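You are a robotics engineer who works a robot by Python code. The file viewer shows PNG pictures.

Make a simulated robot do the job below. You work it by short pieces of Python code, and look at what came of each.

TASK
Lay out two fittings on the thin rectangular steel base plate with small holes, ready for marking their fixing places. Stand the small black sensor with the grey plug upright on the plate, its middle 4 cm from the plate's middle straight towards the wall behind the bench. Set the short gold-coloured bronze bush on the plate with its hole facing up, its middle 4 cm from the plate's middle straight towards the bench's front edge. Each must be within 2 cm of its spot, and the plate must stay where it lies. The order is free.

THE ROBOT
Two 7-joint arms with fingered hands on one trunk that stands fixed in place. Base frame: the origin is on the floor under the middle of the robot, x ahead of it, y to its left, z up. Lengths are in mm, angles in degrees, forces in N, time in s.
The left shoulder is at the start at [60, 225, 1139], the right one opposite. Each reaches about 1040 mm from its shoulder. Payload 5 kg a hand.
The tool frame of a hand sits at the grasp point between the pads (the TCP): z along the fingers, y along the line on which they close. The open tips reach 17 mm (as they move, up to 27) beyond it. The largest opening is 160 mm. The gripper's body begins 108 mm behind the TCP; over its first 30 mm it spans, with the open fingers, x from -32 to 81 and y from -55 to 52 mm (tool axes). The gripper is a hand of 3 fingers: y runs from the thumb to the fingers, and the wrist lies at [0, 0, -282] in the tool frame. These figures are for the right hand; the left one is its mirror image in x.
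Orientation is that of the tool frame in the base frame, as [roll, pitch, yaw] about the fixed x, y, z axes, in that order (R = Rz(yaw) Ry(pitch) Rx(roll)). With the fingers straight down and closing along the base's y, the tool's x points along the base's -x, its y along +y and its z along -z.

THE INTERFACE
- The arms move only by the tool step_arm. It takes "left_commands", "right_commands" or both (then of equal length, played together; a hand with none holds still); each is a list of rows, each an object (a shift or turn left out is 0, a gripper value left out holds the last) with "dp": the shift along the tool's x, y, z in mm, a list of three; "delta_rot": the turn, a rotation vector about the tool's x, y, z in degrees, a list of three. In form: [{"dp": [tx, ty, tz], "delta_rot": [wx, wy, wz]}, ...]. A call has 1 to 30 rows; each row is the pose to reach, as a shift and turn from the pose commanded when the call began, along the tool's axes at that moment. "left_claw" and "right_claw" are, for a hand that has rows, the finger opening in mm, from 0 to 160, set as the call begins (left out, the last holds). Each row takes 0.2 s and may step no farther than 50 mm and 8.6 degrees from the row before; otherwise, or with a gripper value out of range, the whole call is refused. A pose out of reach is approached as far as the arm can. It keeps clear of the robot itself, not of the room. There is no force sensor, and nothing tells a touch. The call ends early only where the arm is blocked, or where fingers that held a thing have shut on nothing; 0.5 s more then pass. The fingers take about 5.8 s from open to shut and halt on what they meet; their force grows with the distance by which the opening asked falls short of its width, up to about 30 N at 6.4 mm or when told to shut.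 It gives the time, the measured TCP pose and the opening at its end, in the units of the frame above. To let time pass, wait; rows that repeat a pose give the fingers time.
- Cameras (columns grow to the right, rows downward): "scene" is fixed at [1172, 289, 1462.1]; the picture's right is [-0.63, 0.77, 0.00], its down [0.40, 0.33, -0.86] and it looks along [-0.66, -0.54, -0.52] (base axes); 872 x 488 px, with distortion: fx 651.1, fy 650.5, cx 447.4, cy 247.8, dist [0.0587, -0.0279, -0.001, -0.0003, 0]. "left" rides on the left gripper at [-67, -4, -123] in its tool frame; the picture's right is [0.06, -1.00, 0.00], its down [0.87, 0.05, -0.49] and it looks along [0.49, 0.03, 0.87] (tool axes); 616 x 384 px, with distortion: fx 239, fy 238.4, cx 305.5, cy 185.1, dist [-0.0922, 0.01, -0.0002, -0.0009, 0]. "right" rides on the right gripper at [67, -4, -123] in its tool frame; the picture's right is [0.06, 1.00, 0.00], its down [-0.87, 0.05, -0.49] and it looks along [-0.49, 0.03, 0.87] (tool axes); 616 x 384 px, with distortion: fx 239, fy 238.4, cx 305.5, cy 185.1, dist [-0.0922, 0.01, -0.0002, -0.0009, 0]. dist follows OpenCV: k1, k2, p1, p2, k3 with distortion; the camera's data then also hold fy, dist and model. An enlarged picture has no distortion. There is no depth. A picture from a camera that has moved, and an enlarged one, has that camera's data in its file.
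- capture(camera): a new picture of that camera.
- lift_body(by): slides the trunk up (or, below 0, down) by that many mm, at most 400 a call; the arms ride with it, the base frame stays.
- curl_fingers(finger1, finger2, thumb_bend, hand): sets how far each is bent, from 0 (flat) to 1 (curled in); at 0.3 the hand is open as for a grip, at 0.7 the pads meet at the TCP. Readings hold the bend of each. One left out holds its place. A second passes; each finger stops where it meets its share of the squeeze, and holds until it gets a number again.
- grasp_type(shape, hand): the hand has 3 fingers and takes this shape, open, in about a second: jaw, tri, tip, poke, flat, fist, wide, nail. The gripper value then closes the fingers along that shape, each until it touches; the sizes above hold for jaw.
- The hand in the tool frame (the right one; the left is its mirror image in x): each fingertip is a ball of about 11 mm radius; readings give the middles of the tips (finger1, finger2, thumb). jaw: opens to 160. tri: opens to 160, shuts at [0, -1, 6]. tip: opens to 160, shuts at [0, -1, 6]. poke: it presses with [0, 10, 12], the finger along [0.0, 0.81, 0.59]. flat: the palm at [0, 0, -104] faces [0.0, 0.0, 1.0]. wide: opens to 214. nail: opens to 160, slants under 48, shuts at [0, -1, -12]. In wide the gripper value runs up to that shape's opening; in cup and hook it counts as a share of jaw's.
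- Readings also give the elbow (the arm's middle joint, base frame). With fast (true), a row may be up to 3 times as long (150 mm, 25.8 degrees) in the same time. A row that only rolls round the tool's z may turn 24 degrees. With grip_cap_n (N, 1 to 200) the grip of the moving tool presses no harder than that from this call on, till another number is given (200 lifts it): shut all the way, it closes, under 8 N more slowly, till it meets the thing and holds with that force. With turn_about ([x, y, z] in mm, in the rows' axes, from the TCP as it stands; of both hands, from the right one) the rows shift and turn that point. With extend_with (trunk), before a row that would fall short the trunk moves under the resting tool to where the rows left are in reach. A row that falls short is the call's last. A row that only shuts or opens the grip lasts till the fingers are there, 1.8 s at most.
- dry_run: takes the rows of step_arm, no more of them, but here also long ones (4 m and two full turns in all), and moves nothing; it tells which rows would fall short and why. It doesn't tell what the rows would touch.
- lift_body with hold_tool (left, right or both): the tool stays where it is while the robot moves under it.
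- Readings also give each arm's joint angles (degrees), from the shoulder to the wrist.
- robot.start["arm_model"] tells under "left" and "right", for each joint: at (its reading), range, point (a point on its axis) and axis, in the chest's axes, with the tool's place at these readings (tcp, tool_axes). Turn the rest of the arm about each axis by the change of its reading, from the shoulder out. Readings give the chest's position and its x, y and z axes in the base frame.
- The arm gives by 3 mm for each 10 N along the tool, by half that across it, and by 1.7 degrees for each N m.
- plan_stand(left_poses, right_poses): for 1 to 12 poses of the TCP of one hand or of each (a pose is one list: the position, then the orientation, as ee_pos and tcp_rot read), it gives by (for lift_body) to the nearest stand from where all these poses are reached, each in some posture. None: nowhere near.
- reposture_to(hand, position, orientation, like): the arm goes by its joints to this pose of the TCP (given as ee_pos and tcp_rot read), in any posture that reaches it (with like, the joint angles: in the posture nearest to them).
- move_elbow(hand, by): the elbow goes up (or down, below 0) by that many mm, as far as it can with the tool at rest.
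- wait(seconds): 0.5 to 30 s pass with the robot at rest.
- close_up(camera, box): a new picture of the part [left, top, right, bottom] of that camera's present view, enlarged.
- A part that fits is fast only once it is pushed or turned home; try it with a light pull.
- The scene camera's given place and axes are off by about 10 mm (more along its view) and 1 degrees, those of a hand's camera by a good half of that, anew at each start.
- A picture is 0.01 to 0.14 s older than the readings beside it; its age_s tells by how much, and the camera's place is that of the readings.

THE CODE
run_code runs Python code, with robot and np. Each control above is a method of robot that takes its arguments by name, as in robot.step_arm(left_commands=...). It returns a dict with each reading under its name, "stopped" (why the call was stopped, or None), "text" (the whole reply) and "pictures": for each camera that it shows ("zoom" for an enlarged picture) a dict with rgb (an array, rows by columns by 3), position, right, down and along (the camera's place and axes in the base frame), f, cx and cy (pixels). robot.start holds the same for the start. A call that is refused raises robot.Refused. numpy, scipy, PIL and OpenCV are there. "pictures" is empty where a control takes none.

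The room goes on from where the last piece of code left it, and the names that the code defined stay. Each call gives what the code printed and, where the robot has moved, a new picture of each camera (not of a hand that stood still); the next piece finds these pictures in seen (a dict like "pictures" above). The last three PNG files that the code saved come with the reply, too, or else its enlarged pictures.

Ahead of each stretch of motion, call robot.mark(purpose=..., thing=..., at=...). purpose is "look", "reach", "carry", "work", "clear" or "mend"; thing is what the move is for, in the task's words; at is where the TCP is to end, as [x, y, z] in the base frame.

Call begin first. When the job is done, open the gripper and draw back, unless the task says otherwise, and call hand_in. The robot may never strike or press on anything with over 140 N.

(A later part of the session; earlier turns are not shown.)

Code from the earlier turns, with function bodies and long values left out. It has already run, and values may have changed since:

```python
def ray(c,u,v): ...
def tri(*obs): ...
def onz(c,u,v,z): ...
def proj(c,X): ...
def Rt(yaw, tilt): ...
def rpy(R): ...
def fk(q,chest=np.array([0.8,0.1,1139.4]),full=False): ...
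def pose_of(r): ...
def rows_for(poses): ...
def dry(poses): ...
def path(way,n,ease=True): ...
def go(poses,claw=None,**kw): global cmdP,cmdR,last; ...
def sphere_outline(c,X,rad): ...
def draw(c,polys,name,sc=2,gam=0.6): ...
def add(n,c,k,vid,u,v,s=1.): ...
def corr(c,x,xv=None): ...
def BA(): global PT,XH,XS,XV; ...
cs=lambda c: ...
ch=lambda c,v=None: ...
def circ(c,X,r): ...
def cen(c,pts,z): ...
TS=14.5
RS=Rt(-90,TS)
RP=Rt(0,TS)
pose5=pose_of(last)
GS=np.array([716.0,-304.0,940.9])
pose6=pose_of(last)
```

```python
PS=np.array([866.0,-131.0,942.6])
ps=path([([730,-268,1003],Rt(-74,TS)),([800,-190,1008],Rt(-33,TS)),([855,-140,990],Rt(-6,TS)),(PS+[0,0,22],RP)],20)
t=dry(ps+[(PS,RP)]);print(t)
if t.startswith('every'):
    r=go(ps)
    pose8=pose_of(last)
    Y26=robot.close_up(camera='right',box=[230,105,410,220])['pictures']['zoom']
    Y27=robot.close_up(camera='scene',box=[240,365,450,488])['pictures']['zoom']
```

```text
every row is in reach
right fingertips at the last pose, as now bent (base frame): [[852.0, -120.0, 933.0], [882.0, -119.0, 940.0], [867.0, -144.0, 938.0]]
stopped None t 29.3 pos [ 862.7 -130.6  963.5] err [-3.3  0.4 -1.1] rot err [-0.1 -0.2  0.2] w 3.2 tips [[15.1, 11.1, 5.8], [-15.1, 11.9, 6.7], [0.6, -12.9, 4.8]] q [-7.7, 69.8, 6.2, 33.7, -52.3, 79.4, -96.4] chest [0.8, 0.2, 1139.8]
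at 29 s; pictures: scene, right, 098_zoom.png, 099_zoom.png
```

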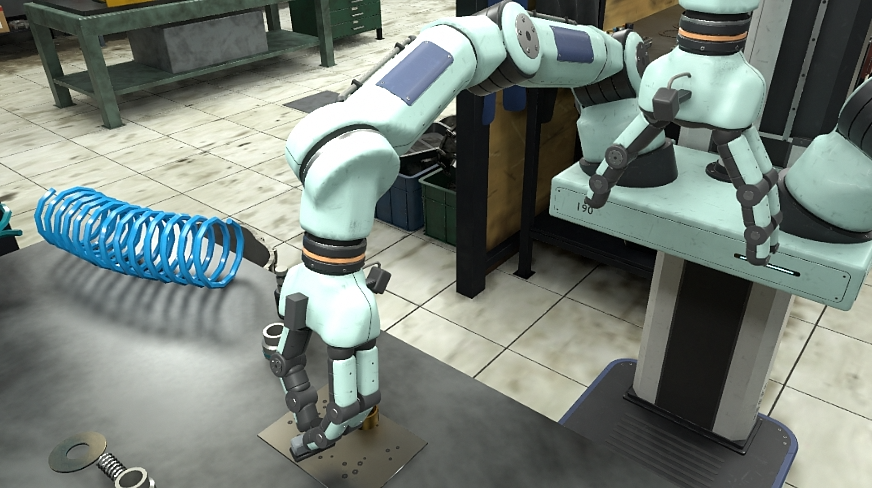

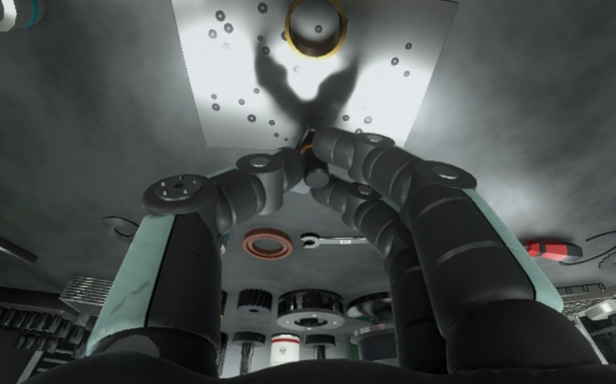

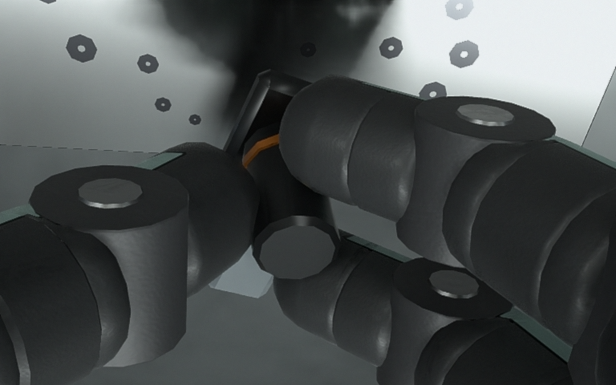

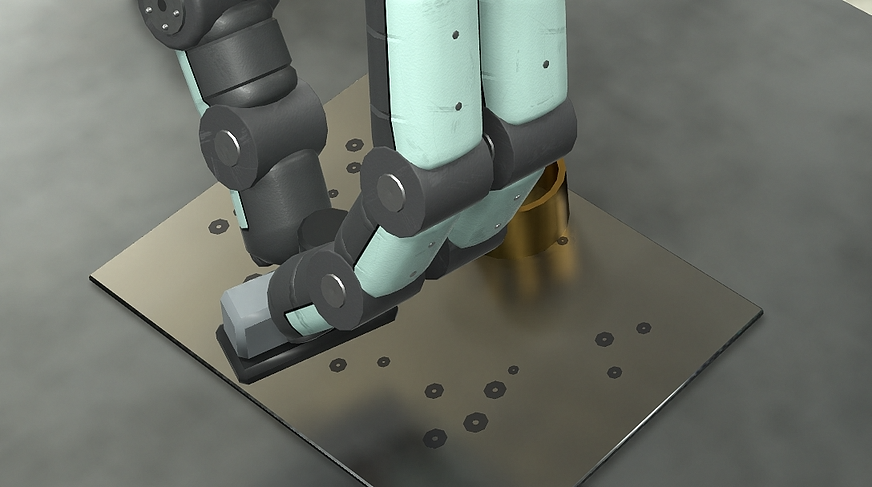

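```python
print([onz(cs(Y27),*p,932.5) for p in [(245,383),(396,319),(216,337)]])
PS=np.array([866.5,-131.0,942.8])
r=go(path([(PS,RP)],6))
Y28=robot.close_up(camera='right',box=[230,105,410,220])['pictures']['zoom']
Y29=robot.close_up(camera='scene',box=[270,420,380,488])['pictures']['zoom']
```

```text
[array([ 896.7, -129.9,  932.5]), array([ 857.1, -114.8,  932.5]), array([ 891.2, -148. ,  932.5])]
stopped None t 30.7 pos [ 866.2 -131.   943.6] err [-0.3  0.   0.8] rot err [-0.1 -0.2  0.2] w 3.4 tips [[15.1, 11.1, 5.8], [-14.7, 11.9, 5.2], [0.4, -13.7, 4.9]] q [-7.1, 70.8, 6.3, 34.6, -51.9, 76.9, -95.0] chest [0.9, 0.3, 1139.8]
at 31 s; pictures: scene, right, 102_zoom.png, 103_zoom.png
```

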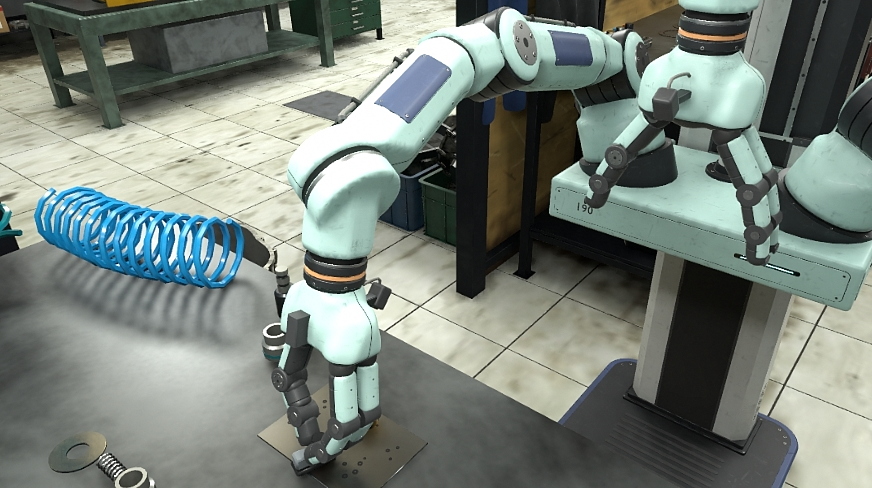

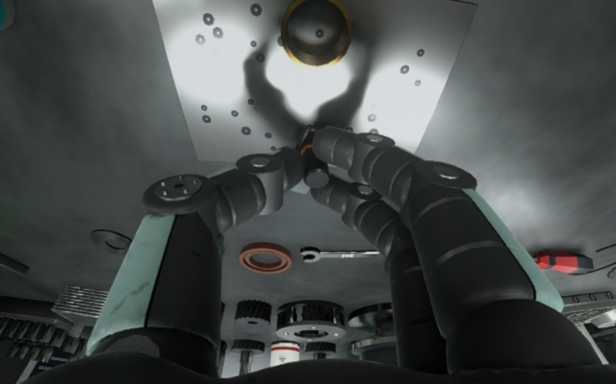

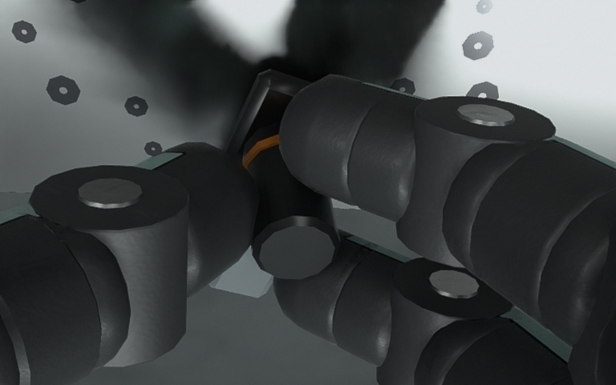

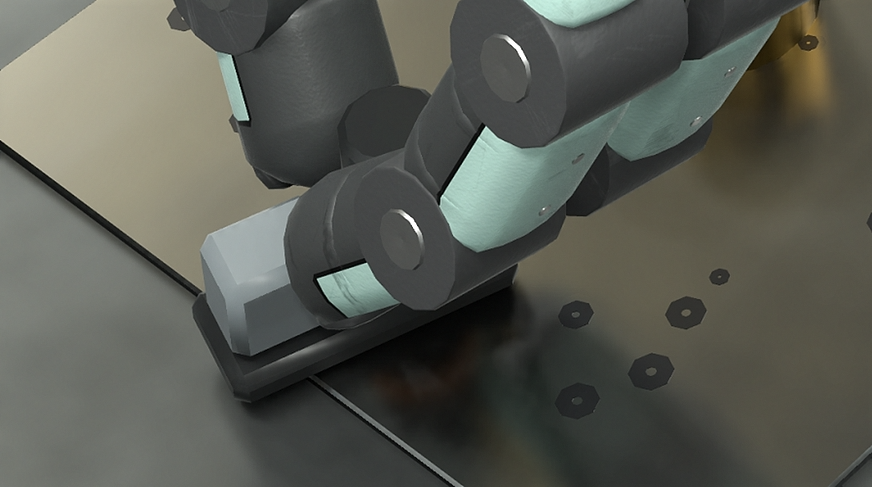

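```python
print([onz(cs(Y29),*p,910.8) for p in [(248,401),(514,286)]])
robot.mark(purpose='clear',thing='black sensor with the grey plug',at=[720,-190,1100])
r=go([(PS,RP)],claw=30)
if r['right_grip_width']>22:
    r=go(path([(PS-55*RP[:,2],RP),([815,-145,1050],Rt(0,12)),([720,-190,1100],Rt(0,5))],13))
    pose9=pose_of(last)
    Y30=robot.close_up(camera='scene',box=[240,365,450,488])['pictures']['zoom']
    Y31=robot.close_up(camera='scene',box=[210,250,360,380])['pictures']['zoom']
```

```text
[array([ 896.8, -130.4,  910.8]), array([ 857.7, -115.4,  910.8])]
stopped None t 32.1 pos [ 865.9 -130.8  943.2] err [-0.6  0.2  0.4] rot err [-0.1 -0.2  0.2] w 30.2 tips [[15.8, 25.6, 6.4], [-14.8, 26.2, 6.8], [-0.4, -26.7, 5.0]] q [-7.1, 70.8, 6.3, 34.7, -51.9, 76.9, -95.0] chest [0.9, 0.2, 1139.8]
stopped None t 35.2 pos [ 719.3 -189.3 1097.4] err [-0.7  0.7 -2.6] rot err [-0.   0.1 -0.2] w 30.2 tips [[15.8, 25.6, 6.4], [-14.8, 26.2, 6.8], [-0.4, -26.7, 5.0]] q [-6.6, 41.7, 7.2, 64.5, -52.6, 89.1, -98.1] chest [1.0, 0.2, 1138.9]
at 35 s; pictures: scene, right, 107_zoom.png, 108_zoom.png
```

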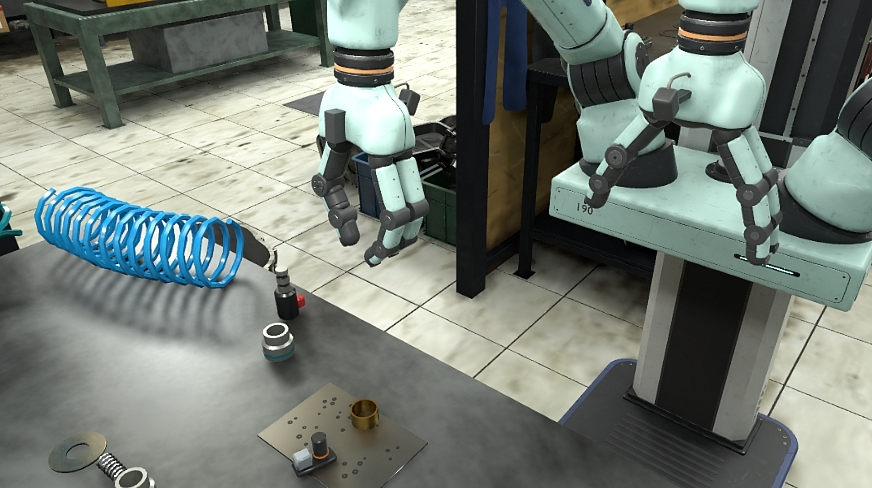

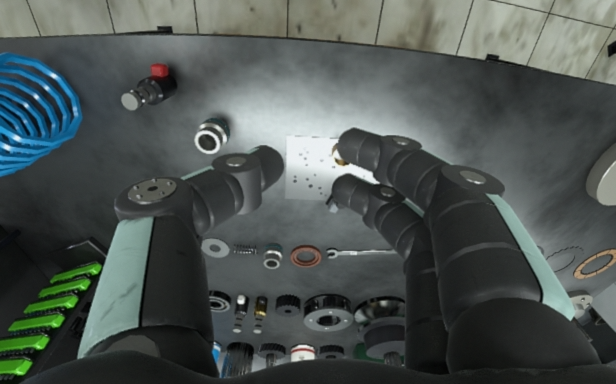

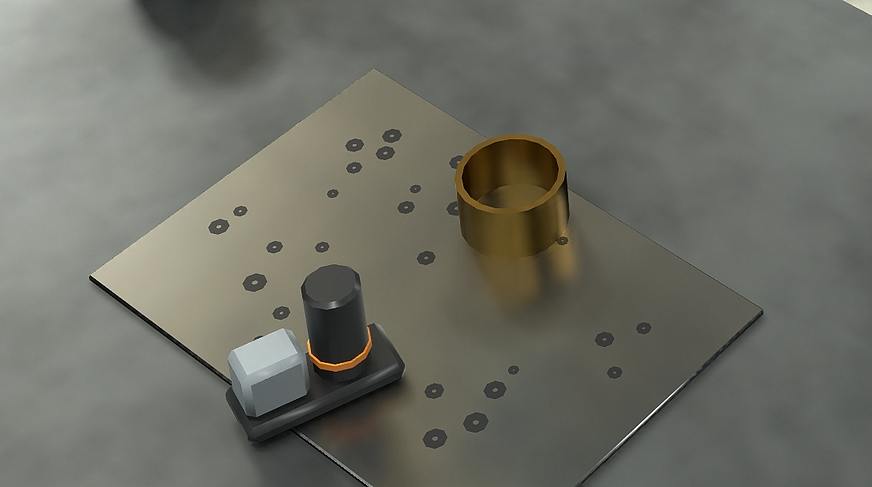

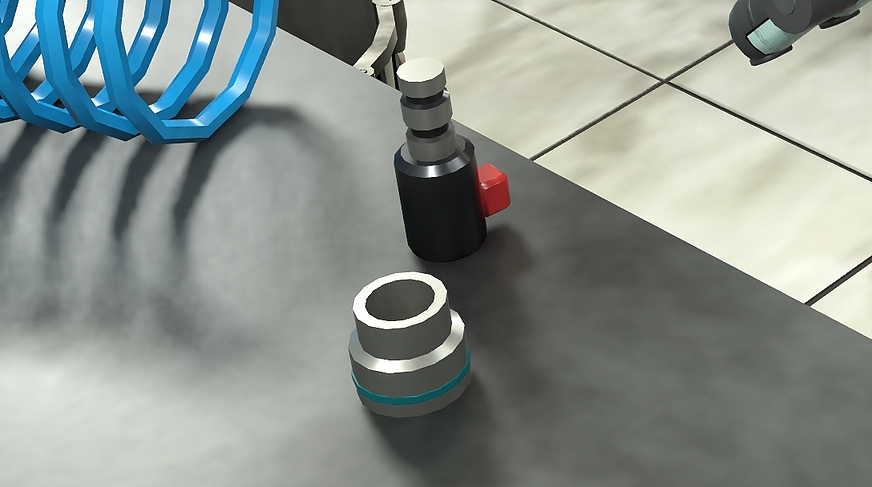

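```python
c=cs(Y30)
mid=(onz(c,89,276,910.6)+onz(c,763,311,910.6))/2
fl=[onz(c,*p,914) for p in [(226,393),(253,434),(405,367),(376,327)]]
sm=np.mean(fl,0);b,_=cen(c,[(455.5,178),(566.5,170),(514,134),(508,213)],928.8)
print('plate',mid,'sensor',sm-mid,'barrel',onz(c,331,283,946.7)-mid,'bush',b-mid)
print('miss sensor',np.linalg.norm((sm-mid)[:2]-[40,0]),'miss bush',np.linalg.norm((b-mid)[:2]-[-40,0]))
```

```text
plate [ 833.2 -132.1  910.6] sensor [41.45  2.1   3.4 ] barrel [34.2  5.2 36.1] bush [-36.8   0.3  18.2]
miss sensor 2.5519600310349255 miss bush 3.21403173599757
at 35 s; pictures: none, as the robot has not moved
```

Request:
hand_in()

```text
Handed in.
```

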